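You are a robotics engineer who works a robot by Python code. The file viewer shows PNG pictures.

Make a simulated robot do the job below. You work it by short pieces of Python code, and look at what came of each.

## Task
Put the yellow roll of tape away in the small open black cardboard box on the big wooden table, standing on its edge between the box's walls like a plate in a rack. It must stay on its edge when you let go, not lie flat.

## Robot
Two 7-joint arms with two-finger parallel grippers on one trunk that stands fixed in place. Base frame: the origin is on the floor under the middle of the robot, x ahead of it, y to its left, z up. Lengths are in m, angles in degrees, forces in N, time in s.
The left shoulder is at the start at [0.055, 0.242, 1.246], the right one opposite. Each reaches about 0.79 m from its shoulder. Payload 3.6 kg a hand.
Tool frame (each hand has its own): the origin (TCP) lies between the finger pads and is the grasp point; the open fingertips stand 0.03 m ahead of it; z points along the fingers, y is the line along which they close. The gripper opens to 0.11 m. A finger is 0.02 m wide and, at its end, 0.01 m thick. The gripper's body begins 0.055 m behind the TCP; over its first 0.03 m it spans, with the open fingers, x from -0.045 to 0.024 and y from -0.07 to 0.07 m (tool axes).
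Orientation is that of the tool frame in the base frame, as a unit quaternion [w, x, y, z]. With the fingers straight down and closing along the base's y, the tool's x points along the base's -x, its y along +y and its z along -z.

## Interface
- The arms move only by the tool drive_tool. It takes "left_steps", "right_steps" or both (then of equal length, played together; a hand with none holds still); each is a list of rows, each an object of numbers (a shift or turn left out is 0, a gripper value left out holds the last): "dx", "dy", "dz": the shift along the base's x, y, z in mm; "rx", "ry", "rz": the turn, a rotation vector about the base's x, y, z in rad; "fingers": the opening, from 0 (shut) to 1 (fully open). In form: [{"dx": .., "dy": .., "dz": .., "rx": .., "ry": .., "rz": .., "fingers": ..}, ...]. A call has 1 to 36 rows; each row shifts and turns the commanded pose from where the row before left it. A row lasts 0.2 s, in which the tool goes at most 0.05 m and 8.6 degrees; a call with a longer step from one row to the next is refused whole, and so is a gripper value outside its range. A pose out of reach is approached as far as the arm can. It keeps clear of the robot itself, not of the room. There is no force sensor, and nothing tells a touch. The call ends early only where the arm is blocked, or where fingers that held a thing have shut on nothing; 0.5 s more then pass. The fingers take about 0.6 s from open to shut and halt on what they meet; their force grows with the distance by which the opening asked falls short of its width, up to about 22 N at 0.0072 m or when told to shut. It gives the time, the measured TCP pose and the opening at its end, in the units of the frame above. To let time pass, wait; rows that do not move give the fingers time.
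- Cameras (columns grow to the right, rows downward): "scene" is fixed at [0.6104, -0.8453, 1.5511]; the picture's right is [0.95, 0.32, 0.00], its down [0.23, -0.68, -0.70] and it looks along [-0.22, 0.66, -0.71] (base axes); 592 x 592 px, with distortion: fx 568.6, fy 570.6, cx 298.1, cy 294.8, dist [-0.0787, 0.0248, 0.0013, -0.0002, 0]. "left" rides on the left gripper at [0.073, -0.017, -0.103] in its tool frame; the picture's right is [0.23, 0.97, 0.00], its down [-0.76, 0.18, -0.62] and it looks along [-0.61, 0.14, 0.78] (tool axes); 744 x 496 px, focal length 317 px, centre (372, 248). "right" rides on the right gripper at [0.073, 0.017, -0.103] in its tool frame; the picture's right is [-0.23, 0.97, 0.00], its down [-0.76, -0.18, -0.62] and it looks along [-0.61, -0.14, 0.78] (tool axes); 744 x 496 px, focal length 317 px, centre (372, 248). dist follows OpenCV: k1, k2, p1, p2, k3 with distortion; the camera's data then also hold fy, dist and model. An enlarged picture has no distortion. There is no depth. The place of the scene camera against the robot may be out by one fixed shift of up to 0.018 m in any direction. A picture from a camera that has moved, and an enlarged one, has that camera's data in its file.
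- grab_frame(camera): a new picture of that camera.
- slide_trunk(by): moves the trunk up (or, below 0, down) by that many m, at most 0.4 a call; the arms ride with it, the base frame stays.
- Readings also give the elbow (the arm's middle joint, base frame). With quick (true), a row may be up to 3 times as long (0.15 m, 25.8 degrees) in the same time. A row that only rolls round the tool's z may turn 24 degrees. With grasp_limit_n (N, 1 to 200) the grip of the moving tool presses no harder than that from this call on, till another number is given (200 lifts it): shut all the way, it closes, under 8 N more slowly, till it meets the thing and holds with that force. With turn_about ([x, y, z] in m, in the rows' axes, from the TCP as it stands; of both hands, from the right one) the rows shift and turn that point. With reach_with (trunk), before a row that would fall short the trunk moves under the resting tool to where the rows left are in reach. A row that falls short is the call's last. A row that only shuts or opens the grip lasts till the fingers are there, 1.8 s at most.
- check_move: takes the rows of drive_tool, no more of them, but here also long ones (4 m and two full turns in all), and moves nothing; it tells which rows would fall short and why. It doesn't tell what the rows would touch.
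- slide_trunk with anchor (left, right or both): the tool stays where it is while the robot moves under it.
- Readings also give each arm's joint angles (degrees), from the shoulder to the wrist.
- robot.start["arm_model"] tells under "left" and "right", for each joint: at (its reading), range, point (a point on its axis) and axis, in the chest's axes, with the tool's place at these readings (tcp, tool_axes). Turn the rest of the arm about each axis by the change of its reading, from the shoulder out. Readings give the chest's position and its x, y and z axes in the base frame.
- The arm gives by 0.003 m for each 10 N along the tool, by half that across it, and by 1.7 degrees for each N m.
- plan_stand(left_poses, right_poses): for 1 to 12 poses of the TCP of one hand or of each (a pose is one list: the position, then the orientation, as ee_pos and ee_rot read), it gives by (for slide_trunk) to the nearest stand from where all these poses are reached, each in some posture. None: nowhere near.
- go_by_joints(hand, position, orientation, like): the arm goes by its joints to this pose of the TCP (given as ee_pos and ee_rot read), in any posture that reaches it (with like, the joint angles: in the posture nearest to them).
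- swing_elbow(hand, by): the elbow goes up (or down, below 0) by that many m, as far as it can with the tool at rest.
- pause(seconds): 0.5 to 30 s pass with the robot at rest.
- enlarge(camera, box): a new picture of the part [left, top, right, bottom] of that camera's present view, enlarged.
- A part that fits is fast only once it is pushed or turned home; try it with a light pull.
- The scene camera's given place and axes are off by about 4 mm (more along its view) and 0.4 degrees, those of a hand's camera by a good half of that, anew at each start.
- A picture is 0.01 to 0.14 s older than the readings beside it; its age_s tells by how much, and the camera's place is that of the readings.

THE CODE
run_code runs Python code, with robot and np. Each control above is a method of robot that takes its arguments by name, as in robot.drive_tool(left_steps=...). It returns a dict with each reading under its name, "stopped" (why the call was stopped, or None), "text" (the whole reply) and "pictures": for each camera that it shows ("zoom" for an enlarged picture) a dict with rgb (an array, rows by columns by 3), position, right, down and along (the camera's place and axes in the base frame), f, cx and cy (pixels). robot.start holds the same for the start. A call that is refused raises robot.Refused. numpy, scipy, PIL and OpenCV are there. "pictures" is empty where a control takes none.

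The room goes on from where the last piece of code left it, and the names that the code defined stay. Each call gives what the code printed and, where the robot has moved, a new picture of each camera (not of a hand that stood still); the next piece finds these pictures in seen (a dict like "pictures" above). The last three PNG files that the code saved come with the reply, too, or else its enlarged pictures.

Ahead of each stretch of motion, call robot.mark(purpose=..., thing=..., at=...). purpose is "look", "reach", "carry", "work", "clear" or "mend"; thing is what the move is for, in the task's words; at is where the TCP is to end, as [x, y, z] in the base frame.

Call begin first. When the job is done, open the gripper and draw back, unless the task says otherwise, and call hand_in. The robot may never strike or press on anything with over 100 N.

Request:
begin()

```text
The code runs in /workdir/runs/start0.
time: 0.0
left_ee_pos: [0.3456, -0.0371, 1.1609]
left_ee_rot: [-0.001, 0.0, 1.0, 0.0]
left_width: 0.1099
left_joint angles: [121.2, 7.2, -95.4, 104.0, 144.6, -99.0, 124.3]
left_elbow: [0.3387, 0.2515, 1.3776]
right_ee_pos: [0.3224, -0.3932, 1.1679]
right_ee_rot: [0.0, -0.001, 1.0, -0.001]
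right_width: 0.1099
right_joint angles: [67.7, 84.3, -36.5, 125.6, 162.8, -147.2, 102.0]
right_elbow: [0.1105, -0.5502, 1.2467]
trunk travel left (down, up): [-0.361, 0.402]
chest position: [0.036, 0.0014, 1.2476]
chest axes: [[0.9951, 0.0, -0.099], [0.0, 1.0, 0.0002], [0.099, -0.0002, 0.9951]]
at 0 s; pictures: scene, right, left
```

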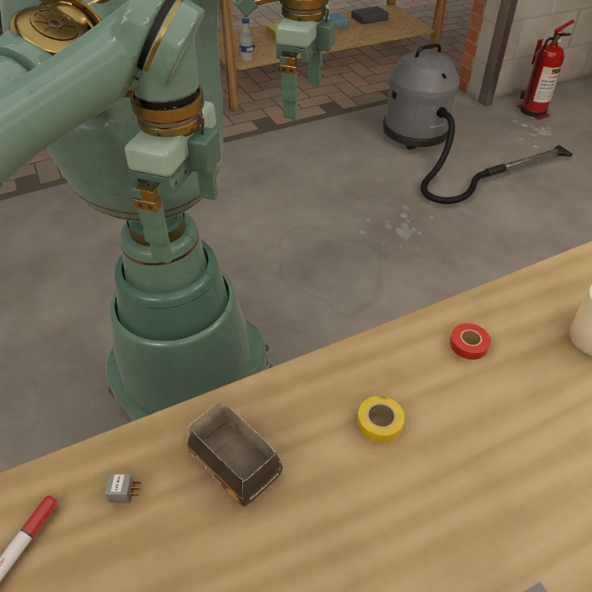

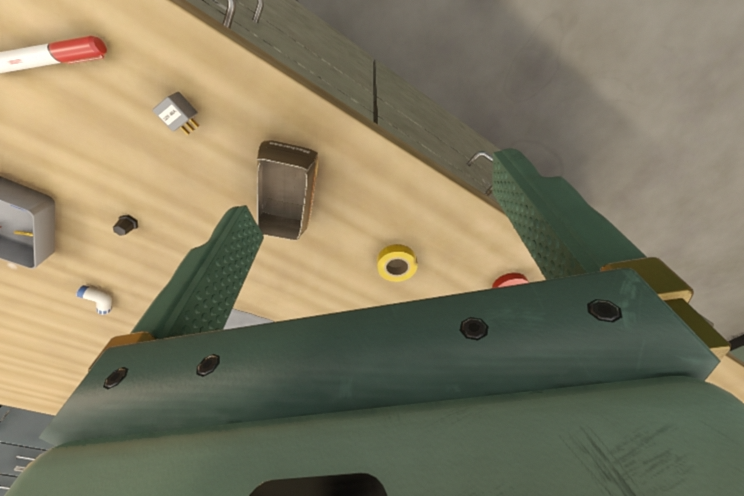

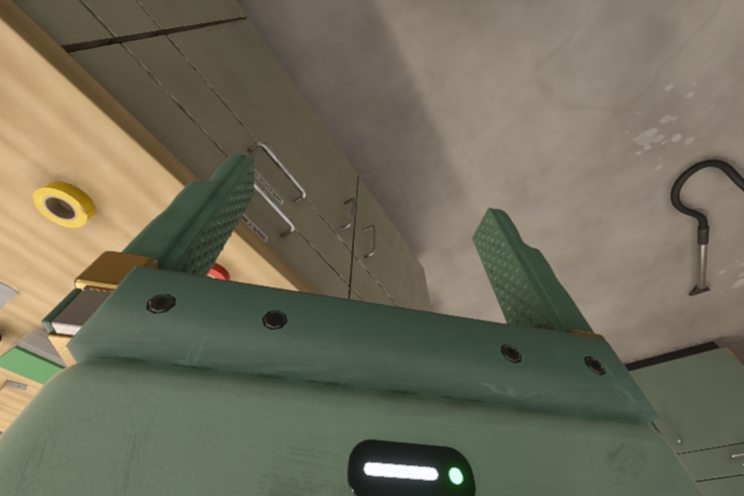

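```python
import pickle, json
from PIL import Image
S=robot.start
print(S.keys())
print(S['text'])
for k,p in S['pictures'].items():
    print(k,{a:(b if a!='rgb' else b.shape) for a,b in p.items()})
print(json.dumps(S['arm_model'],default=lambda o:o.tolist()))
z1=robot.enlarge(camera='scene',box=[175,395,295,515])
z2=robot.enlarge(camera='scene',box=[332,370,432,470])
z3=robot.enlarge(camera='right',box=[225,125,355,255])
for z in (z1,z2,z3):
    print({a:(b if a!='rgb' else b.shape) for a,b in z['pictures']['zoom'].items()})
```

```text
dict_keys(['stopped', 'text', 'time', 'left_ee_pos', 'left_ee_rot', 'left_width', 'left_joint angles', 'left_elbow', 'right_ee_pos', 'right_ee_rot', 'right_width', 'right_joint angles', 'right_elbow', 'trunk travel left (down, up)', 'chest position', 'chest axes', 'pictures', 'arm_model'])
time: 0.0
left_ee_pos: [0.3456, -0.0371, 1.1609]
left_ee_rot: [-0.001, 0.0, 1.0, 0.0]
left_width: 0.1099
left_joint angles: [121.2, 7.2, -95.4, 104.0, 144.6, -99.0, 124.3]
left_elbow: [0.3387, 0.2515, 1.3776]
right_ee_pos: [0.3224, -0.3932, 1.1679]
right_ee_rot: [0.0, -0.001, 1.0, -0.001]
right_width: 0.1099
right_joint angles: [67.7, 84.3, -36.5, 125.6, 162.8, -147.2, 102.0]
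right_elbow: [0.1105, -0.5502, 1.2467]
trunk travel left (down, up): [-0.361, 0.402]
chest position: [0.036, 0.0014, 1.2476]
chest axes: [[0.9951, 0.0, -0.099], [0.0, 1.0, 0.0002], [0.099, -0.0002, 0.9951]]
scene {'position': array([ 0.6104, -0.8453,  1.5511]), 'right': array([0.9485, 0.3168, 0.    ]), 'down': array([ 0.2262, -0.6773, -0.7001]), 'along': array([-0.2218,  0.6641, -0.714 ]), 'f': 568.6, 'cx': 298.1, 'cy': 294.8, 'fy': 570.6, 'dist': array([-0.0787,  0.0248,  0.0013, -0.0002,  0.    ]), 'model': 'radial', 'age_s': 0.103, 'rgb': (592, 592, 3)}
right {'position': array([ 0.2498, -0.3767,  1.2721]), 'right': array([ 2.249e-01,  9.744e-01, -7.000e-04]), 'down': array([ 0.7625, -0.1757,  0.6227]), 'along': array([ 0.6067, -0.1405, -0.7824]), 'f': 316.8, 'cx': 372.0, 'cy': 248.0, 'age_s': 0.027, 'rgb': (496, 744, 3)}
left {'position': array([ 0.274 , -0.0535,  1.264 ]), 'right': array([-2.285e-01,  9.735e-01,  8.000e-04]), 'down': array([0.7621, 0.1783, 0.6224]), 'along': array([ 0.6059,  0.1428, -0.7827]), 'f': 316.8, 'cx': 372.0, 'cy': 248.0, 'age_s': 0.025, 'rgb': (496, 744, 3)}
{"left": {"at": [121.18, 7.2, -95.43, 103.96, 144.61, -98.96, 124.27], "range": [[-66.0, 170.0], [-23.0, 147.0], [-147.0, 147.0], [2.0, 144.0], [-164.0, 164.0], [-164.0, 164.0], [-172.0, 172.0]], "point": [[0.0195, 0.1739, 0.0002], [0.0195, 0.242, 0.0002], [0.0989, 0.2537, 0.0483], [0.2888, 0.2523, 0.1601], [0.3089, 0.1578, 0.1616], [0.2985, -0.0358, 0.1343], [0.3039, -0.0358, 0.0796]], "axis": [[0.0, -1.0, 0.0002], [-0.5181, 0.0002, 0.8553], [-0.8486, -0.1255, -0.514], [0.5056, 0.0936, -0.8576], [0.0535, 0.9888, 0.1395], [-0.762, 0.4869, 0.427], [-0.0989, -0.0002, 0.9951]], "slides": [false, false, false, false, false, false, false], "tcp": [0.3172, -0.0358, -0.0547], "tool_axes": [[-0.9951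, -0.0009, -0.0989], [-0.0009, 1.0, 0.0001], [0.0989, 0.0002, -0.9951]]}, "right": {"at": [67.72, 84.35, -36.47, 125.57, 162.85, -147.2, 101.98], "range": [[-66.0, 170.0], [-23.0, 147.0], [-147.0, 147.0], [2.0, 144.0], [-164.0, 164.0], [-164.0, 164.0], [-172.0, 172.0]], "point": [[0.0195, -0.1734, 0.0003], [0.0195, -0.2414, 0.0003], [0.028, -0.3346, -0.0032], [0.0727, -0.5502, 0.0039], [0.1483, -0.5151, 0.0528], [0.2737, -0.3924, 0.1399], [0.2791, -0.3925, 0.0852]], "axis": [[0.0, -1.0, 0.0002], [-0.3787, -0.0002, -0.9255], [0.0911, -0.9951, -0.0371], [-0.5156, -0.079, 0.8532], [0.64, 0.6265, 0.4448], [0.8922, 0.1808, -0.4139], [0.0993, -0.0017, -0.9951]], "slides": [false, false, false, false, false, false, false], "tcp": [0.2926, -0.3927, -0.0492], "tool_axes": [[-0.9951, -0.0023, -0.0993], [-0.0021, 1.0, -0.0019], [0.0993, -0.0017, -0.9951]]}}
{'position': array([ 0.6104, -0.8453,  1.5511]), 'right': array([0.9485, 0.3168, 0.    ]), 'down': array([ 0.2262, -0.6773, -0.7001]), 'along': array([-0.2218,  0.6641, -0.714 ]), 'f': 2751.4, 'cx': 605.4, 'cy': -483.9, 'age_s': 0.103, 'rgb': (592, 592, 3)}
{'position': array([ 0.6104, -0.8453,  1.5511]), 'right': array([0.9485, 0.3168, 0.    ]), 'down': array([ 0.2262, -0.6773, -0.7001]), 'along': array([-0.2218,  0.6641, -0.714 ]), 'f': 3318.7, 'cx': -198.3, 'cy': -437.7, 'age_s': 0.103, 'rgb': (592, 592, 3)}
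{'position': array([ 0.2498, -0.3767,  1.2721]), 'right': array([ 2.249e-01,  9.744e-01, -7.000e-04]), 'down': array([ 0.7625, -0.1757,  0.6227]), 'along': array([ 0.6067, -0.1405, -0.7824]), 'f': 1208.9, 'cx': 684.9, 'cy': 469.3, 'age_s': 0.027, 'rgb': (496, 744, 3)}
at 0 s; pictures: 002_zoom.png, 003_zoom.png, 004_zoom.png
```

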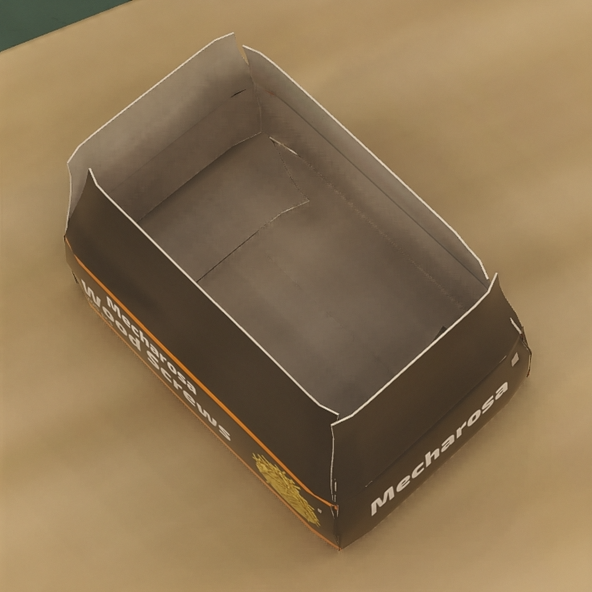

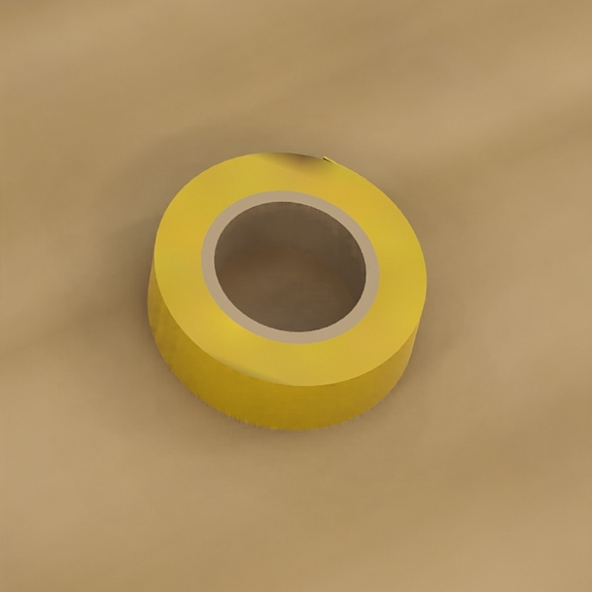

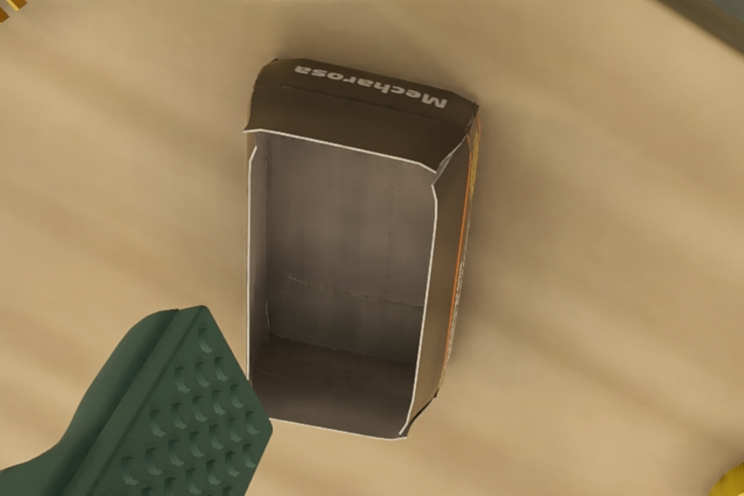

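```python
z4=robot.enlarge(camera='right',box=[357,233,447,293])
z5=robot.enlarge(camera='left',box=[15,172,115,238])
Z={i+1:z['pictures']['zoom'] for i,z in enumerate((z1,z2,z3,z4,z5))}
import cv2
def ray(p,u,v):
    if 'dist' in p:
        K=np.array([[p['f'],0,p['cx']],[0,p['fy'],p['cy']],[0,0,1]])
        x,y=cv2.undistortPoints(np.array([[[u,v]]],float),K,np.array(p['dist']))[0,0]
    else:
        x=(u-p['cx'])/p['f'];y=(v-p['cy'])/p['f']
    d=x*p['right']+y*p['down']+p['along']
    return np.array(p['position']),d/np.linalg.norm(d)
def tri(*obs):
    A=np.zeros((3,3));b=np.zeros(3);rs=[]
    for p,u,v in obs:
        o,d=ray(p,u,v);M=np.eye(3)-np.outer(d,d);A+=M;b+=M@o;rs.append((o,M))
    X=np.linalg.solve(A,b)
    return X.round(4),[round(float(np.linalg.norm(M@(X-o))),4) for o,M in rs]
def onz(p,u,v,z):
    o,d=ray(p,u,v);return o+d*(z-o[2])/d[2]
def proj(p,X):
    X=np.atleast_2d(X)-p['position']
    x=X@p['right']/(X@p['along']);y=X@p['down']/(X@p['along'])
    if 'dist' in p:
        k1,k2,p1,p2,k3=p['dist'];r2=x*x+y*y;s=1+k1*r2+k2*r2*r2
        x,y=x*s+2*p1*x*y+p2*(r2+2*x*x),y*s+p1*(r2+2*y*y)+2*p2*x*y
    return np.c_[x*p['f']+p['cx'],y*p.get('fy',p['f'])+p['cy']]
for nm,a,b in [('flapA-right',(233,33),(436,173)),('flapA-left',(68,163),(244,130)),('flapB-left',(332,424),(262,418)),('flapB-right',(496,273),(405,438)),('longL-near',(90,169),(256,147)),('longR-near',(244,46),(433,185)),('longR-far',(487,279),(401,433))]:
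    print(nm,tri((Z[1],*a),(Z[3],*b)))
```

```text
flapA-right (array([ 0.3854, -0.4846,  0.9333]), [0.0003, 0.0003])
flapA-left (array([ 0.3607, -0.5343,  0.9331]), [0.001, 0.001])
flapB-left (array([ 0.4548, -0.5764,  0.9342]), [0.0027, 0.0027])
flapB-right (array([ 0.4761, -0.5293,  0.9348]), [0.0003, 0.0003])
longL-near (array([ 0.3665, -0.5336,  0.9322]), [0.0009, 0.0009])
longR-near (array([ 0.3894, -0.487 ,  0.9324]), [0.0005, 0.0005])
longR-far (array([ 0.4744, -0.5306,  0.9334]), [0.0, 0.0])
at 0 s; pictures: 005_zoom.png, 006_zoom.png
```

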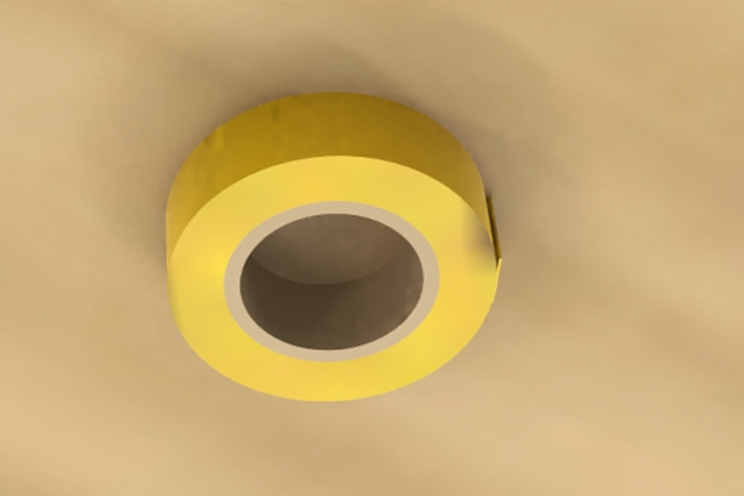

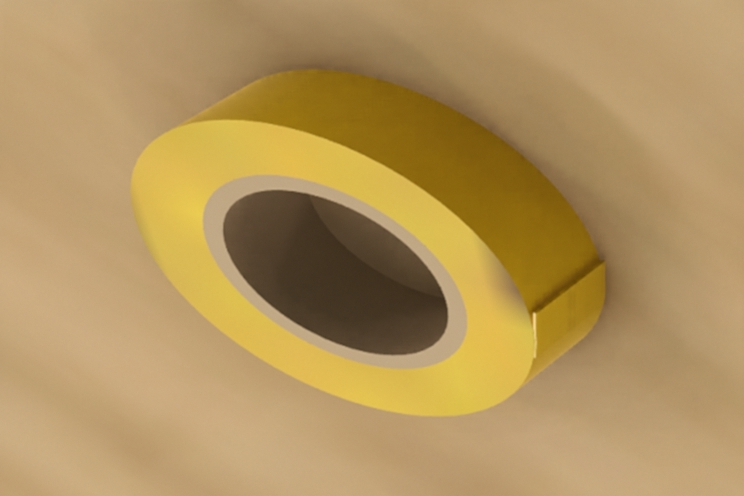

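```python
print('centre',tri((Z[2],290.5,266.5),(Z[4],332,282),(Z[5],335.5,272.5)))
print('centre hands',tri((Z[4],332,282),(Z[5],335.5,272.5)))
print('centre s+r',tri((Z[2],290.5,266.5),(Z[4],332,282)))
print('tab top',tri((Z[2],325,157),(Z[4],501,259),(Z[5],535,313)))
print('tab bot',tri((Z[4],492,196),(Z[5],605,262)))
from scipy.optimize import least_squares
def fitc(P):
    P=np.array(P)[:,:2]
    r=least_squares(lambda c:np.linalg.norm(P-c[:2],axis=1)-c[2],[*P.mean(0),0.02])
    return r.x.round(4),np.abs(r.fun).max().round(4)
zt=tri((Z[2],290.5,266.5),(Z[4],332,282),(Z[5],335.5,272.5))[0][2]
outer={2:[(154,255),(427,282),(310,386),(265,153),(190,183),(395,346),(200,346)],4:[(335,155),(167,288),(330,402),(497,272),(220,192),(440,368)],5:[(131,188),(215,120),(440,416),(535,335),(400,187),(260,360)]}
inner={2:[(215,260),(366,274),(282,202),(298,332)],4:[(240,286),(424,277),(335,214),(329,350)],5:[(223,230),(448,316),(280,190),(392,355)]}
for k in outer:
    print(k,fitc([onz(Z[k],*q,zt) for q in outer[k]]),fitc([onz(Z[k],*q,zt) for q in inner[k]]))
bot={2:[(300,431),(200,400),(380,402)],4:[(332,92),(230,124),(440,128)],5:[(320,69),(450,110),(560,195)]}
for k in bot:
    c,_=fitc([onz(Z[k],*q,zt) for q in outer[k]])
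    r=least_squares(lambda h:[np.linalg.norm(onz(Z[k],*q,zt-h[0])[:2]-c[:2])-c[2] for q in bot[k]],[0.019])
    print(k,'height',r.x)
# box bottom corner in scene
for z in (0.885,0.88,0.875):
    print(z,onz(Z[1],340,549,z),onz(Z[1],530,378,z),onz(Z[3],276,58,z),onz(Z[3],478,105,z))
```

```text
centre (array([ 0.5868, -0.4133,  0.896 ]), [0.0026, 0.0013, 0.0022])
centre hands (array([ 0.5906, -0.4142,  0.8933]), [0.0001, 0.0001])
centre s+r (array([ 0.5853, -0.4146,  0.898 ]), [0.0013, 0.0013])
tab top (array([ 0.5881, -0.3809,  0.8958]), [0.0029, 0.0014, 0.0022])
tab bot (array([ 0.5919, -0.3811,  0.8749]), [0.0, 0.0])
2 (array([ 0.5842, -0.4144,  0.0308]), np.float64(0.0007)) (array([ 0.5844, -0.4145,  0.0172]), np.float64(0.0))
4 (array([ 0.5887, -0.414 ,  0.0319]), np.float64(0.0001)) (array([ 0.5887, -0.414 ,  0.0177]), np.float64(0.0001))
5 (array([ 0.5893, -0.4119,  0.0309]), np.float64(0.0014)) (array([ 0.5885, -0.4113,  0.0174]), np.float64(0.0))
2 height [0.0202463]
4 height [0.0183695]
5 height [0.01979852]
0.885 [ 0.45467031 -0.58666948  0.885     ] [ 0.48412331 -0.52895616  0.885     ] [ 0.35541544 -0.53648403  0.885     ] [ 0.38486811 -0.478199    0.885     ]
0.88 [ 0.45350135 -0.5847281   0.88      ] [ 0.48317543 -0.52658156  0.88      ] [ 0.35677963 -0.53854789  0.88      ] [ 0.38661273 -0.47951002  0.88      ]
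0.875 [ 0.45233238 -0.58278672  0.875     ] [ 0.48222755 -0.52420696  0.875     ] [ 0.35814382 -0.54061175  0.875     ] [ 0.38835734 -0.48082103  0.875     ]
at 0 s; pictures: none, as the robot has not moved
```

```python
z6=robot.enlarge(camera='scene',box=[80,80,270,270])
z7=robot.enlarge(camera='scene',box=[225,0,355,130])
z8=robot.enlarge(camera='right',box=[460,130,730,310])
for i,z in ((6,z6),(7,z7),(8,z8)): Z[i]=z['pictures']['zoom']
sc=S['pictures']['scene']
print('edge',onz(sc,0,472,0.877),onz(sc,300,356,0.877),onz(sc,591,241,0.877))
print('red',onz(sc,470,338,0.895),'plug',onz(sc,120,487,0.89),'marker',onz(sc,50,500,0.885),'cup',onz(sc,580,340,0.877))
```

```text
edge [ 0.13533037 -0.64524227  0.877     ] [ 0.44437635 -0.33918182  0.877     ] [0.87682317 0.08952561 0.877     ]
red [ 0.68252064 -0.23903895  0.895     ] plug [ 0.30101882 -0.61505916  0.89      ] marker [ 0.22498228 -0.65746807  0.885     ] cup [ 0.85171073 -0.17166295  0.877     ]
at 0 s; pictures: 007_zoom.png, 008_zoom.png, 009_zoom.png
```

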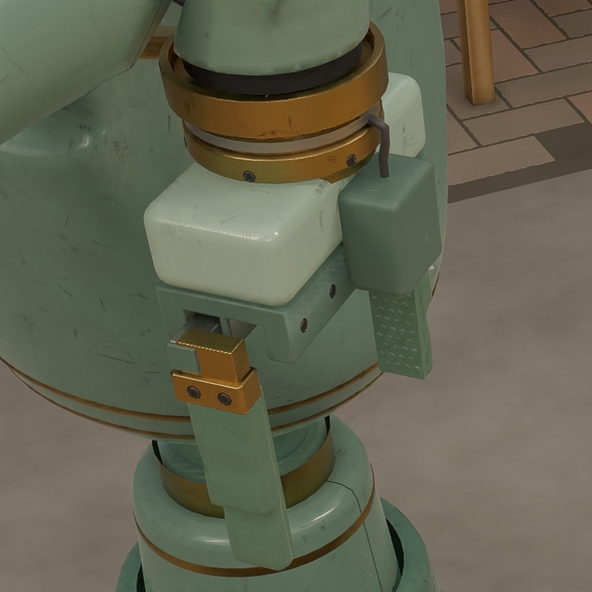

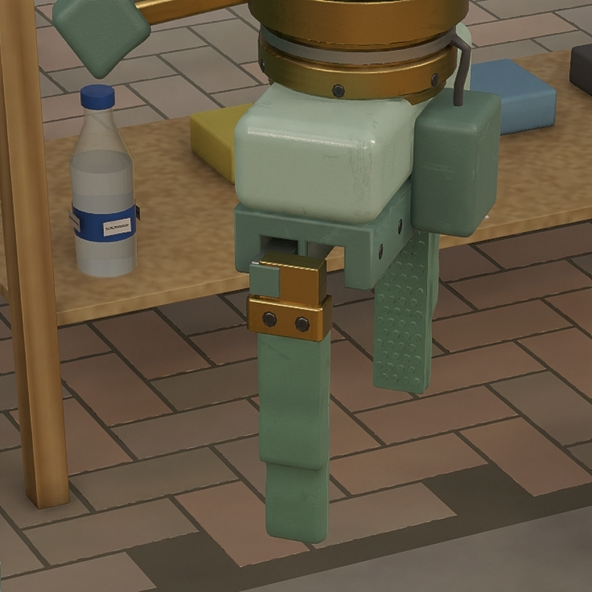

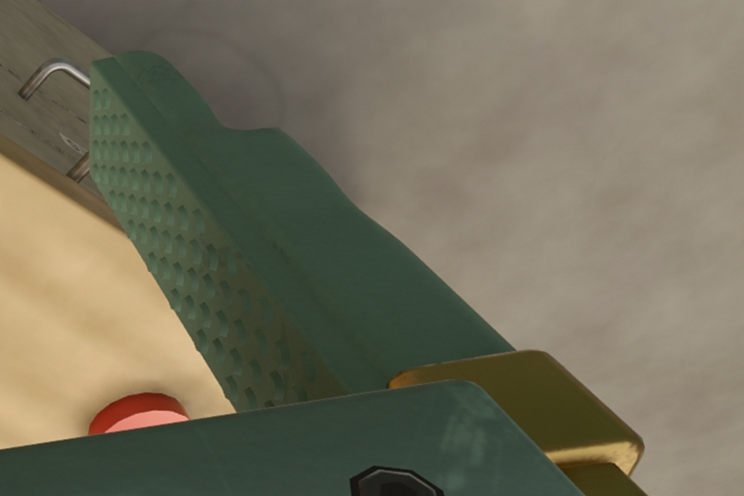

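```python
from scipy.spatial.transform import Rotation as Rot, Slerp
def Rq(q): return Rot.from_quat([q[1],q[2],q[3],q[0]])
def qR(R): 
    q=R.as_quat();return [float(q[3]),*map(float,q[:3])]
p0=np.array(S['right_ee_pos']);R0=Rq(S['right_ee_rot'])
def ontool(p,u,v,ax,val,P=p0,R=R0):
    o,d=ray(p,u,v);o=R.inv().apply(o-P);d=R.inv().apply(d);return (o+d*(val-o[ax])/d[ax]).round(4)
print('pad corners',ontool(Z[8],91,63,1,0.055),ontool(Z[8],90,175,1,0.055))
for q in [(91,63),(115,55),(150,52),(175,68),(222,126),(278,128),(315,160),(355,207),(400,240),(515,350),(545,351),(643,445),(390,378)]:
    print(q,ontool(Z[8],*q,0,0.01))
print('housing');
for q in [(400,292),(440,245),(435,165),(395,205)]: print(ontool(Z[6],*q,0,-0.045))
pl=np.array(S['left_ee_pos']);Rl=Rq(S['left_ee_rot'])
for q in [(478,234),(497,195),(500,97),(480,128)]: print(ontool(Z[7],*q,0,-0.045,pl,Rl))
print('ring',ontool(Z[6],160,70,1,0),ontool(Z[6],387,60,1,0))
print('finger outer face',[ontool(Z[7],*q,1,-0.066,pl,Rl) for q in [(267,535),(326,540),(260,460),(329,465),(258,335),(330,340)]])
# box mouth
zt=0.933
m={'A':[(244,130),(300,135),(360,148),(420,163),(436,173)],'R':[(433,185),(437,200),(430,270),(420,340),(410,410),(401,433)],'B':[(405,438),(330,428),(272,419)],'L':[(256,147),(250,170),(248,250),(249,330),(251,375)]}
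bc=np.array([0.420,-0.531,0]);ang=np.radians(-25.5);L=np.array([np.cos(ang),np.sin(ang),0]);W=np.array([-np.sin(ang),np.cos(ang),0])
for k in m: print(k,[(round((onz(Z[3],*q,zt)-bc)@L*1e3,1).item(),round((onz(Z[3],*q,zt)-bc)@W*1e3,1).item()) for q in m[k]])
m1={'A':[(68,163),(82,145),(150,93),(220,39),(233,33)],'R':[(244,46),(262,53),(360,140),(455,232),(485,268)],'B':[(496,273),(486,293),(420,355),(352,414),(332,424)],'L':[(90,169),(95,183),(200,288),(310,396),(338,414)]}
for k in m1: print(k,[(round((onz(Z[1],*q,zt)-bc)@L*1e3,1).item(),round((onz(Z[1],*q,zt)-bc)@W*1e3,1).item()) for q in m1[k]])
```

```text
pad corners [0.0099 0.055  0.0267] [-0.0103  0.055   0.0269]
(91, 63) [0.01   0.0549 0.0264]
(115, 55) [0.01   0.0588 0.0274]
(150, 52) [0.01   0.0635 0.0258]
(175, 68) [0.01   0.0647 0.0189]
(222, 126) [0.01   0.0638 0.0003]
(278, 128) [ 0.01    0.0693 -0.0029]
(315, 160) [ 0.01    0.0696 -0.0115]
(355, 207) [ 0.01    0.0687 -0.0219]
(400, 240) [ 0.01    0.0696 -0.0288]
(515, 350) [ 0.01    0.0695 -0.0463]
(545, 351) [ 0.01    0.0715 -0.0469]
(643, 445) [ 0.01    0.0712 -0.058 ]
(390, 378) [ 0.01    0.0589 -0.0472]
housing
[-0.045  -0.0159 -0.0603]
[-0.045   0.0166 -0.0591]
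[-0.045   0.0194 -0.0881]
[-0.045  -0.0116 -0.0904]
[-0.045   0.0034 -0.0502]
[-0.045   0.0258 -0.0546]
[-0.045   0.0236 -0.0869]
[-0.045   0.0002 -0.0852]
ring [ 0.0409  0.     -0.1173] [-0.0424  0.     -0.1336]
finger outer face [array([ 0.0065, -0.066 ,  0.0322]), array([-0.0148, -0.066 ,  0.0303]), array([ 0.0086, -0.066 ,  0.0053]), array([-0.0159, -0.066 ,  0.0031]), array([ 0.0084, -0.066 , -0.0375]), array([-0.0162, -0.066 , -0.0394])]
A [(-52.6, -29.4), (-54.5, -13.4), (-54.3, 4.1), (-53.4, 21.8), (-51.2, 26.7)]
R [(-47.1, 26.2), (-42.5, 27.8), (-17.8, 27.9), (9.2, 27.0), (38.6, 26.0), (49.2, 23.7)]
B [(51.1, 25.2), (52.4, -0.7), (52.8, -20.5)]
L [(-47.9, -26.0), (-40.1, -27.8), (-12.5, -28.4), (17.5, -28.2), (35.6, -27.6)]
A [(-51.7, -27.6), (-53.3, -21.8), (-52.8, 0.2), (-52.4, 23.8), (-51.3, 27.4)]
R [(-46.1, 26.7), (-41.0, 28.6), (-2.9, 28.8), (33.7, 27.4), (46.3, 25.7)]
B [(49.2, 26.6), (51.3, 21.1), (51.6, -1.5), (51.0, -23.2), (49.4, -28.2)]
L [(-46.3, -24.8), (-42.2, -26.5), (-0.4, -26.9), (40.4, -27.1), (48.6, -25.5)]
at 0 s; pictures: none, as the robot has not moved
```

```python
def toolR(az,tilt):
    a=np.array([np.cos(np.radians(az)),np.sin(np.radians(az)),0]);up=np.array([0,0,1.]);t=np.radians(tilt)
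    z=a*np.sin(t)-up*np.cos(t);x=a*np.cos(t)+up*np.sin(t);y=np.cross(z,x)
    return Rot.from_matrix(np.c_[x,y,z])
def rows(poses,f=None):
    out=[]
    for i in range(1,len(poses)):
        d=(poses[i][0]-poses[i-1][0])*1e3;r=(poses[i][1]*poses[i-1][1].inv()).as_rotvec()
        o=dict(zip(['dx','dy','dz','rx','ry','rz'],map(float,[*d,*r])))
        if f is not None: o['fingers']=float(f[i-1])
        out.append(o)
    return out
ZT=0.875
tc=np.array([0.590,-0.414,ZT+0.016])
for az in (-30,-45,-60):
  for azp in (-115.5,64.5):
    Rg=toolR(az,60);pg=tc-Rg.apply([0,0,0.018]);pre=pg-Rg.apply([0,0,0.05])+[0,0,0.03]
    Rp=toolR(azp,-30);pp=np.array([0.422,-0.527,0.909])-Rp.apply([0,0,0.018])
    P=[(p0,R0),(pre,Rg),(pg,Rg),(pg+[0,0,0.05],Rg),(pp+[0,0,0.08],Rp),(pp,Rp)]
    r=robot.check_move(right_steps=rows(P))
    print(az,azp,r['text'])
```

```text
-30 -115.5 every row is in reach
-30 64.5 right hand would fall short: row 5 (row 5: joint 6, 7 at its end (1 is at the shoulder); short by 0.006 m and 0.0 degrees; another posture of the arm reaches the last pose; with reach_with the robot looks for a place from which the rows are in reach)
-45 -115.5 every row is in reach
-45 64.5 right hand would fall short: row 5 (row 5: joint 6, 7 at its end (1 is at the shoulder); short by 0.006 m and 0.0 degrees; another posture of the arm reaches the last pose; with reach_with the robot looks for a place from which the rows are in reach)
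-60 -115.5 every row is in reach
-60 64.5 right hand would fall short: row 5 (row 5: joint 6, 7 at its end (1 is at the shoulder); short by 0.008 m and 0.0 degrees; another posture of the arm reaches the last pose; with reach_with the robot looks for a place from which the rows are in reach)
at 0 s; pictures: scene
```

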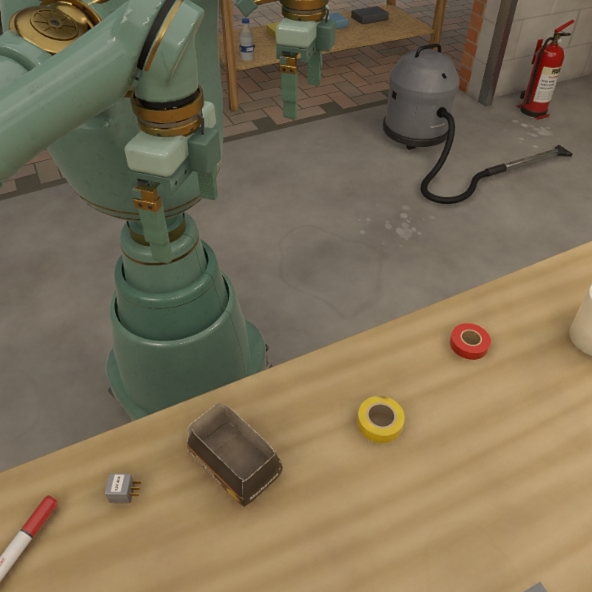

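```python
AM=S['arm_model']['right'];CP=np.array(S['chest position']);CA=np.array(S['chest axes']).T
def fk(q):
    R=np.eye(3);t=np.zeros(3);pts=[]
    for i in range(7):
        p=np.array(AM['point'][i]);a=np.array(AM['axis'][i]);a=a/np.linalg.norm(a)
        pts.append(R@p+t)
        Ri=Rot.from_rotvec(a*np.radians(q[i]-AM['at'][i])).as_matrix()
        t=R@(p-Ri@p)+t;R=R@Ri
    tcp=R@np.array(AM['tcp'])+t;Rt=R@np.array(AM['tool_axes']).T
    return CP+CA@tcp,Rot.from_matrix(CA@Rt),np.array([CP+CA@p for p in pts])
q0=np.array(S['right_joint angles']);print(fk(q0)[0],qR(fk(q0)[1]))
rg=np.array(AM['range'])
def ik(p,R,qs):
    def f(q):
        a,b,_=fk(q);return np.r_[(a-p)*1e3,(b*R.inv()).as_rotvec()*300,(q-qs)*0.02]
    r=least_squares(f,np.clip(qs,rg[:,0]+.1,rg[:,1]-.1),bounds=(rg[:,0],rg[:,1]));return r.x
def lin(A,B,n):
    s=Slerp([0,1],Rot.concatenate([A[1],B[1]]));return [(A[0]+(B[0]-A[0])*t,s(t)) for t in np.linspace(0,1,n+1)]
np.set_printoptions(suppress=True,linewidth=160,precision=4)
for az in (-30,-45,-60):
    Rg=toolR(az,60);pg=tc-Rg.apply([0,0,0.018]);pre=pg-Rg.apply([0,0,0.05])+[0,0,0.03]
    Rp=toolR(-115.5,-30);pp=np.array([0.422,-0.527,0.909])-Rp.apply([0,0,0.018])
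    P=[(p0,R0),(pre,Rg),(pg,Rg),(pg+[0,0,0.05],Rg),(pp+[0,0,0.08],Rp),(pp,Rp)]
    q=q0.copy();print('az',az,np.degrees((Rg*R0.inv()).magnitude()),np.degrees((Rp*Rg.inv()).magnitude()))
    for A,B in zip(P,P[1:]):
        for p,R in lin(A,B,10)[1:]: q=ik(p,R,q)
        print(q.round(0),fk(q)[2][3:6].round(3).tolist())
```

```text
[ 0.32238184 -0.39107922  1.16928177] [8.89533311288432e-06, -0.0014328822570474965, 0.9999984998472153, -0.0009731765664875611]
az -30 153.93977424734297 117.43683455190661
[ 60.  60. -83. 109.  28. -88. -54.] [[0.204, -0.497, 1.144], [0.278, -0.448, 1.106], [0.397, -0.302, 1.05]]
[ 59.  54. -85.  91.  20. -74. -56.] [[0.223, -0.475, 1.124], [0.3, -0.442, 1.075], [0.434, -0.324, 0.995]]
[ 63.  58. -83.  98.  27. -79. -59.] [[0.218, -0.488, 1.145], [0.298, -0.451, 1.106], [0.434, -0.324, 1.045]]
[ 65.  86. -71.  78. 145. -85. -57.] [[0.103, -0.549, 1.228], [0.188, -0.592, 1.21], [0.377, -0.621, 1.169]]
[ 57.  80. -75.  71. 145. -74. -69.] [[0.123, -0.543, 1.203], [0.201, -0.587, 1.167], [0.377, -0.621, 1.089]]
az -45 141.1375299329651 109.4568328685958
[  68.   50.  -90.  102.   44. -109.  -36.] [[0.252, -0.462, 1.145], [0.323, -0.409, 1.107], [0.432, -0.256, 1.05]]
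[ 67.  46. -95.  85.  35. -92. -40.] [[0.262, -0.445, 1.13], [0.337, -0.41, 1.081], [0.463, -0.287, 0.995]]
[ 71.  50. -92.  93.  41. -97. -42.] [[0.257, -0.46, 1.151], [0.335, -0.419, 1.112], [0.463, -0.287, 1.045]]
[ 70.  86. -76.  78. 146. -84. -57.] [[0.103, -0.549, 1.23], [0.188, -0.592, 1.211], [0.377, -0.621, 1.169]]
[ 62.  81. -80.  71. 146. -73. -70.] [[0.124, -0.543, 1.206], [0.202, -0.588, 1.169], [0.377, -0.621, 1.089]]
az -60 128.53180125906704 102.52096777649155
[  72.   40.  -92.   90.   60. -124.  -21.] [[0.29, -0.42, 1.142], [0.364, -0.369, 1.107], [0.478, -0.22, 1.05]]
[  70.   38.  -97.   75.   50. -105.  -28.] [[0.292, -0.409, 1.129], [0.37, -0.376, 1.081], [0.5, -0.258, 0.995]]
[  74.   42.  -94.   83.   55. -112.  -29.] [[0.289, -0.426, 1.15], [0.369, -0.387, 1.112], [0.5, -0.258, 1.045]]
[ 68.  86. -75.  78. 146. -84. -57.] [[0.103, -0.549, 1.23], [0.188, -0.592, 1.211], [0.377, -0.621, 1.169]]
[ 61.  81. -79.  71. 146. -73. -70.] [[0.124, -0.543, 1.205], [0.201, -0.588, 1.169], [0.377, -0.621, 1.089]]
at 0 s; pictures: none, as the robot has not moved
```

```python
def prof(n,ramp=3):
    v=np.minimum(1,np.minimum(np.arange(1,n+1),np.arange(n,0,-1))/(ramp+0.5));return np.r_[0,np.cumsum(v)/v.sum()]
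def bez(P,t):
    P=[np.array(p,float) for p in P]
    while len(P)>1:P=[a+(b-a)*t for a,b in zip(P,P[1:])]
    return P[0]
def mx(rs): return max(np.linalg.norm([r['dx'],r['dy'],r['dz']]) for r in rs),max(np.degrees(np.linalg.norm([r['rx'],r['ry'],r['rz']])) for r in rs)
Rg=toolR(-45,60);pg=tc-Rg.apply([0,0,0.018]);pre=pg-Rg.apply([0,0,0.035])+[0,0,0.02]
sl=Slerp([0,1],Rot.concatenate([R0,Rg]))
n=21;T=prof(n)
ctrl=[p0,pre+(pre-pg)*2.0,pre]
poses=[(bez(ctrl,t),sl(t)) for t in T]
rs=rows(poses,1-0.15*T[1:]);print(mx(rs))
print('wrist y max',max((p-R.apply([0,0,0.19]))[1] for p,R in poses),'cam y max',max((p+R.apply([0.073,0.017,-0.103]))[1] for p,R in poses))
c=robot.check_move(right_steps=rs);print(c['text'])
if 'every row' in c['text']:
    robot.mark(purpose='reach',thing='yellow roll of tape',at=pg.tolist())
    r=robot.drive_tool(right_steps=rs);print(r['text']);cmd=poses[-1];print(cmd[0],qR(cmd[1]))
```

```text
(np.float64(25.093712640703018), np.float64(7.6586256552771905))
wrist y max -0.2349713205245523 cam y max -0.3489010858463763
every row is in reach
time: 5.2
left_ee_pos: [0.3455, -0.037, 1.161]
left_ee_rot: [-0.002, 0.0, 1.0, 0.0]
left_width: 0.1099
left_joint angles: [121.4, 7.2, -95.4, 104.0, 144.8, -99.1, 124.3]
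left_elbow: [0.3387, 0.2515, 1.3776]
right_ee_pos: [0.5567, -0.3817, 0.9393]
right_ee_rot: [0.193, 0.799, -0.334, 0.461]
right_width: 0.0951
right_joint angles: [69.3, 49.4, -93.0, 97.6, 42.5, -104.4, -36.0]
right_elbow: [0.2581, -0.4603, 1.1423]
right joints allow a turn about the tool's z of: [300.0, -160.0]
trunk travel left (down, up): [-0.361, 0.402]
chest position: [0.0368, -0.0002, 1.2461]
chest axes: [[0.995, 0.0, -0.0997], [0.0, 1.0, 0.0002], [0.0997, -0.0002, 0.995]]
[ 0.5575 -0.3815  0.9375] [-0.1913417161825448, -0.8001031451912656, 0.3314135740355918, -0.4619397662556432]
at 5 s; pictures: scene, right
```

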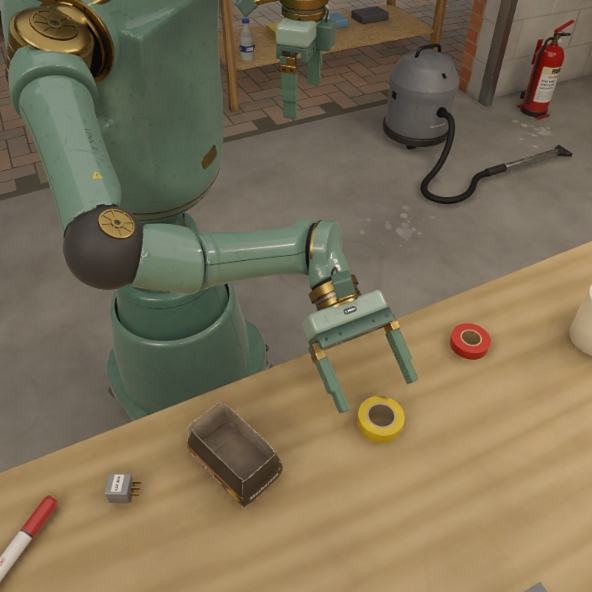

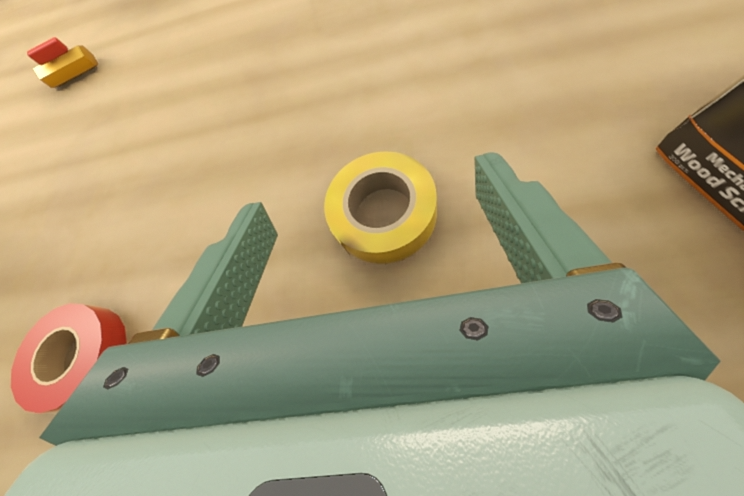

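```python
r1=r;seen1=dict(seen)
Z[9]=robot.enlarge(camera='right',box=[283,142,478,272])['pictures']['zoom']
Z[10]=robot.enlarge(camera='scene',box=[295,310,435,450])['pictures']['zoom']
Z[11]=robot.enlarge(camera='right',box=[220,100,550,320])['pictures']['zoom']
print({a:b for a,b in Z[9].items() if a!='rgb'})
```

```text
{'position': array([ 0.5072, -0.3555,  1.0538]), 'right': array([-0.7717, -0.6048, -0.1969]), 'down': array([-0.5225,  0.7793, -0.3462]), 'along': array([ 0.3629, -0.1642, -0.9173]), 'f': 1208.9, 'cx': 339.6, 'cy': 404.4, 'age_s': 0.036}
at 5 s; pictures: 020_zoom.png, 021_zoom.png, 022_zoom.png
```

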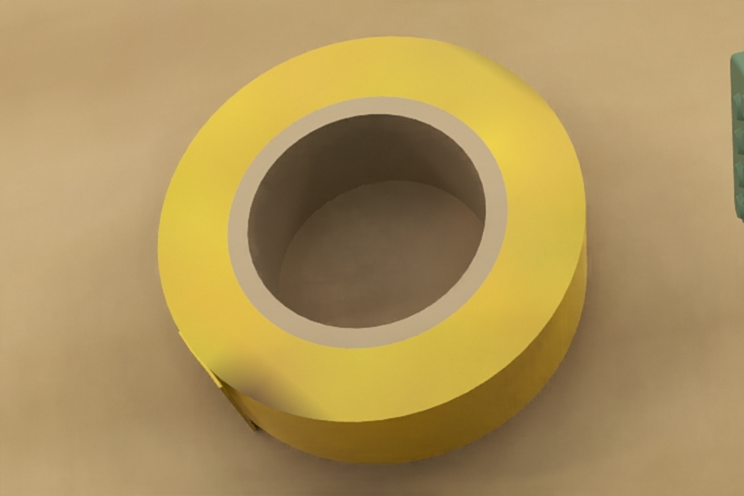

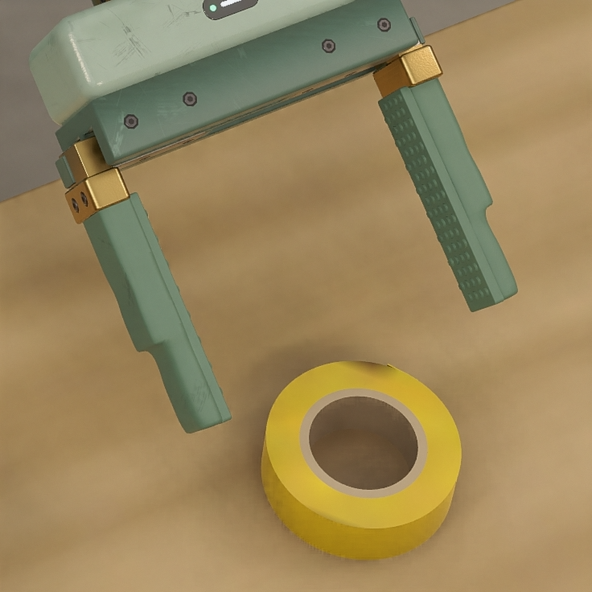

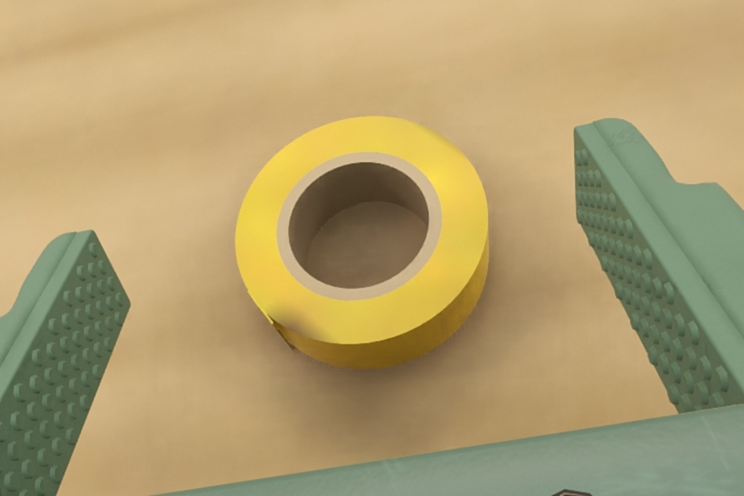

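```python
def hole(p,seed):
    g=cv2.GaussianBlur(cv2.cvtColor(np.ascontiguousarray(p['rgb']).astype(np.uint8),cv2.COLOR_RGB2GRAY).astype(float),(0,0),1)
    from scipy.ndimage import map_coordinates
    (cx,cy),(a,b),th=seed;out=[]
    for t in np.linspace(0,2*np.pi,48,endpoint=False):
        e=np.array([a/2*np.cos(t),b/2*np.sin(t)]);c,s=np.cos(np.radians(th)),np.sin(np.radians(th));e=np.array([c*e[0]-s*e[1],s*e[0]+c*e[1]])
        ks=np.linspace(0.9,1.1,81);v=map_coordinates(g,[cy+ks*e[1],cx+ks*e[0]],order=1);k=ks[np.argmax(np.gradient(v))];out.append((cx+k*e[0],cy+k*e[1]))
    return out
inner[9]=[(248,232),(486,208),(380,114),(355,328)]
H={}
for k in inner:
    c,_=fitc([onz(Z[k],*q,0.894) for q in inner[k]]);t=np.linspace(0,6.28,40)
    uv=proj(Z[k],np.c_[c[0]+c[2]*np.cos(t),c[1]+c[2]*np.sin(t),0*t+0.894])
    H[k]=hole(Z[k],cv2.fitEllipse(uv.astype(np.float32)))
def fitc(P):
    P=np.array(P)[:,:2]
    r=least_squares(lambda c:np.linalg.norm(P-c[:2],axis=1)-c[2],[*P.mean(0),0.02]);return r.x,np.abs(r.fun).max()
for z in (0.890,0.892,0.894,0.896,0.898):
    print(z,[(k,(fitc([onz(Z[k],*q,z) for q in H[k]])[0]*1e3).round(2).tolist()) for k in H])
p1=np.array(r1['right_ee_pos']);R1=Rq(r1['right_ee_rot']);w=r1['right_width']/2
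print('pads',[ontool(Z[11],*q,1,w,p1,R1) for q in [(574,128),(577,218)]],[ontool(Z[11],*q,1,-w,p1,R1) for q in [(92,230),(131,304)]])
for sg,q in ((1,(231,419)),(-1,(503,301))):
    X=p1+R1.apply([0.01,sg*w,0.028]);o,d=ray(Z[10],*q);print('scene offset',(X-o)-d*((X-o)@d))
outer[9]=[(158,250),(586,210),(390,36),(355,422),(230,98),(520,345)];bot[9]=[(380,463),(480,437),(550,374),(300,450)]
c,_=fitc([onz(Z[9],*q,0.894) for q in outer[9]]);print(c,_)
print(least_squares(lambda h:[np.linalg.norm(onz(Z[9],*q,0.894-h[0])[:2]-c[:2])-c[2] for q in bot[9]],[0.019]).x)
```

```text
0.89 [(2, [583.99, -410.43, 17.45]), (4, [593.99, -414.72, 17.95]), (5, [593.57, -417.18, 17.66]), (9, [588.04, -411.6, 18.87])]
0.892 [(2, [584.07, -411.75, 17.4]), (4, [592.19, -414.52, 17.85]), (5, [591.86, -415.24, 17.56]), (9, [587.05, -410.91, 18.64])]
0.894 [(2, [584.15, -413.07, 17.34]), (4, [590.39, -414.32, 17.76]), (5, [590.15, -413.29, 17.47]), (9, [586.06, -410.23, 18.41])]
0.896 [(2, [584.23, -414.38, 17.29]), (4, [588.59, -414.12, 17.67]), (5, [588.45, -411.35, 17.37]), (9, [585.08, -409.54, 18.18])]
0.898 [(2, [584.31, -415.7, 17.24]), (4, [586.78, -413.92, 17.57]), (5, [586.74, -409.4, 17.28]), (9, [584.09, -408.86, 17.94])]
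pads [array([0.0087, 0.0476, 0.029 ]), array([-0.0115,  0.0476,  0.0288])] [array([ 0.0138, -0.0475,  0.0185]), array([-0.0049, -0.0475,  0.0187])]
scene offset [-0.0023  0.0057  0.0039]
scene offset [-0.0053  0.0036  0.0027]
[ 0.5862 -0.4103  0.0329] 0.0005753825249672703
[0.0207]
at 5 s; pictures: none, as the robot has not moved
```

```python
Z[12]=robot.enlarge(camera='left',box=[210,100,540,320])['pictures']['zoom']
Z[13]=robot.enlarge(camera='right',box=[0,295,186,419])['pictures']['zoom']
Z[14]=robot.enlarge(camera='scene',box=[420,290,520,390])['pictures']['zoom']
```

```text
at 5 s; pictures: 023_zoom.png, 024_zoom.png, 025_zoom.png
```

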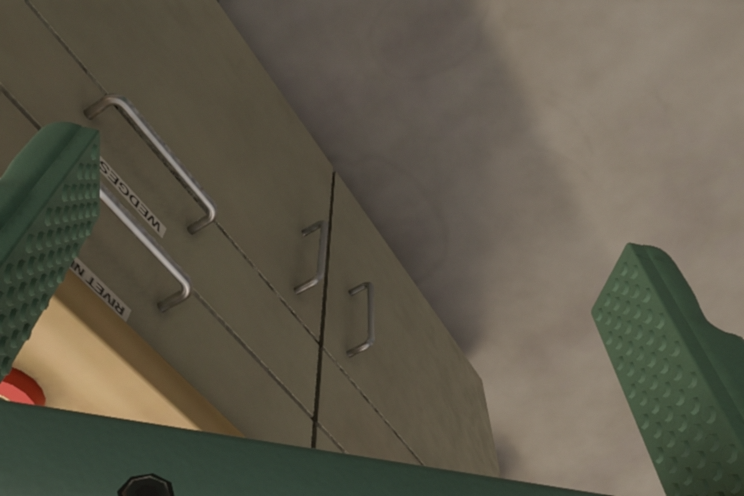

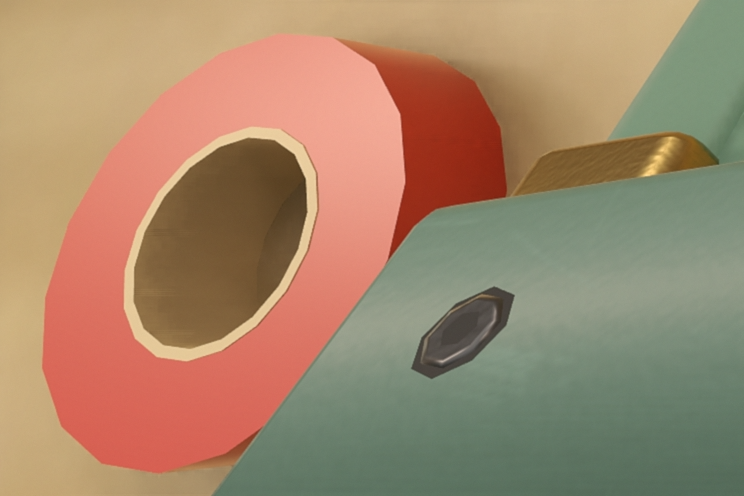

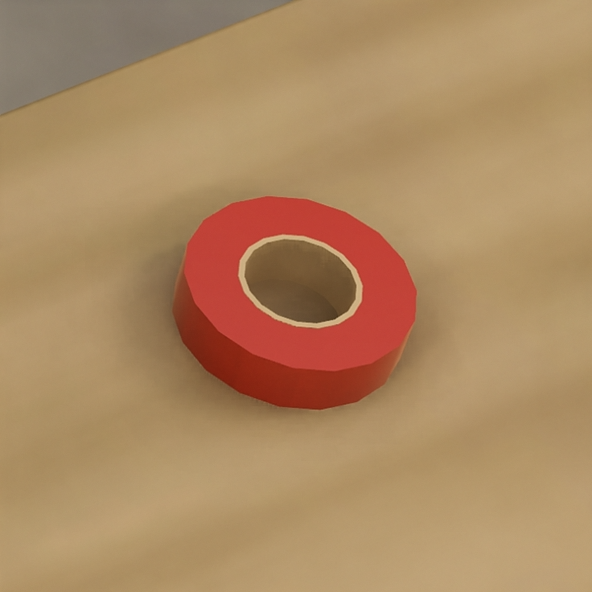

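```python
SCR={}
tiles=[]
for cam,pts in (('right',[(116,377),(208,365),(474,328),(604,310)]),('left',[(161,303),(275,319),(511,353),(594,365)])):
    row=[]
    for i,(u,v) in enumerate(pts):
        z=robot.enlarge(camera=cam,box=[u-62,v-41,u+62,v+41])['pictures']['zoom'];SCR[cam,i]=z
        t=np.ascontiguousarray(z['rgb'][248-125:248+125,372-125:372+125]).astype(np.uint8);row.append(t)
    tiles.append(np.hstack(row))
Image.fromarray(np.vstack(tiles)).save('screws.png')
Z[15]=robot.enlarge(camera='right',box=[504,70,744,230])['pictures']['zoom']
Image.fromarray(Z[15]['rgb'].astype(np.uint8)).save('boxc.png')
```

```text
at 5 s; pictures: screws.png, boxc.png
```

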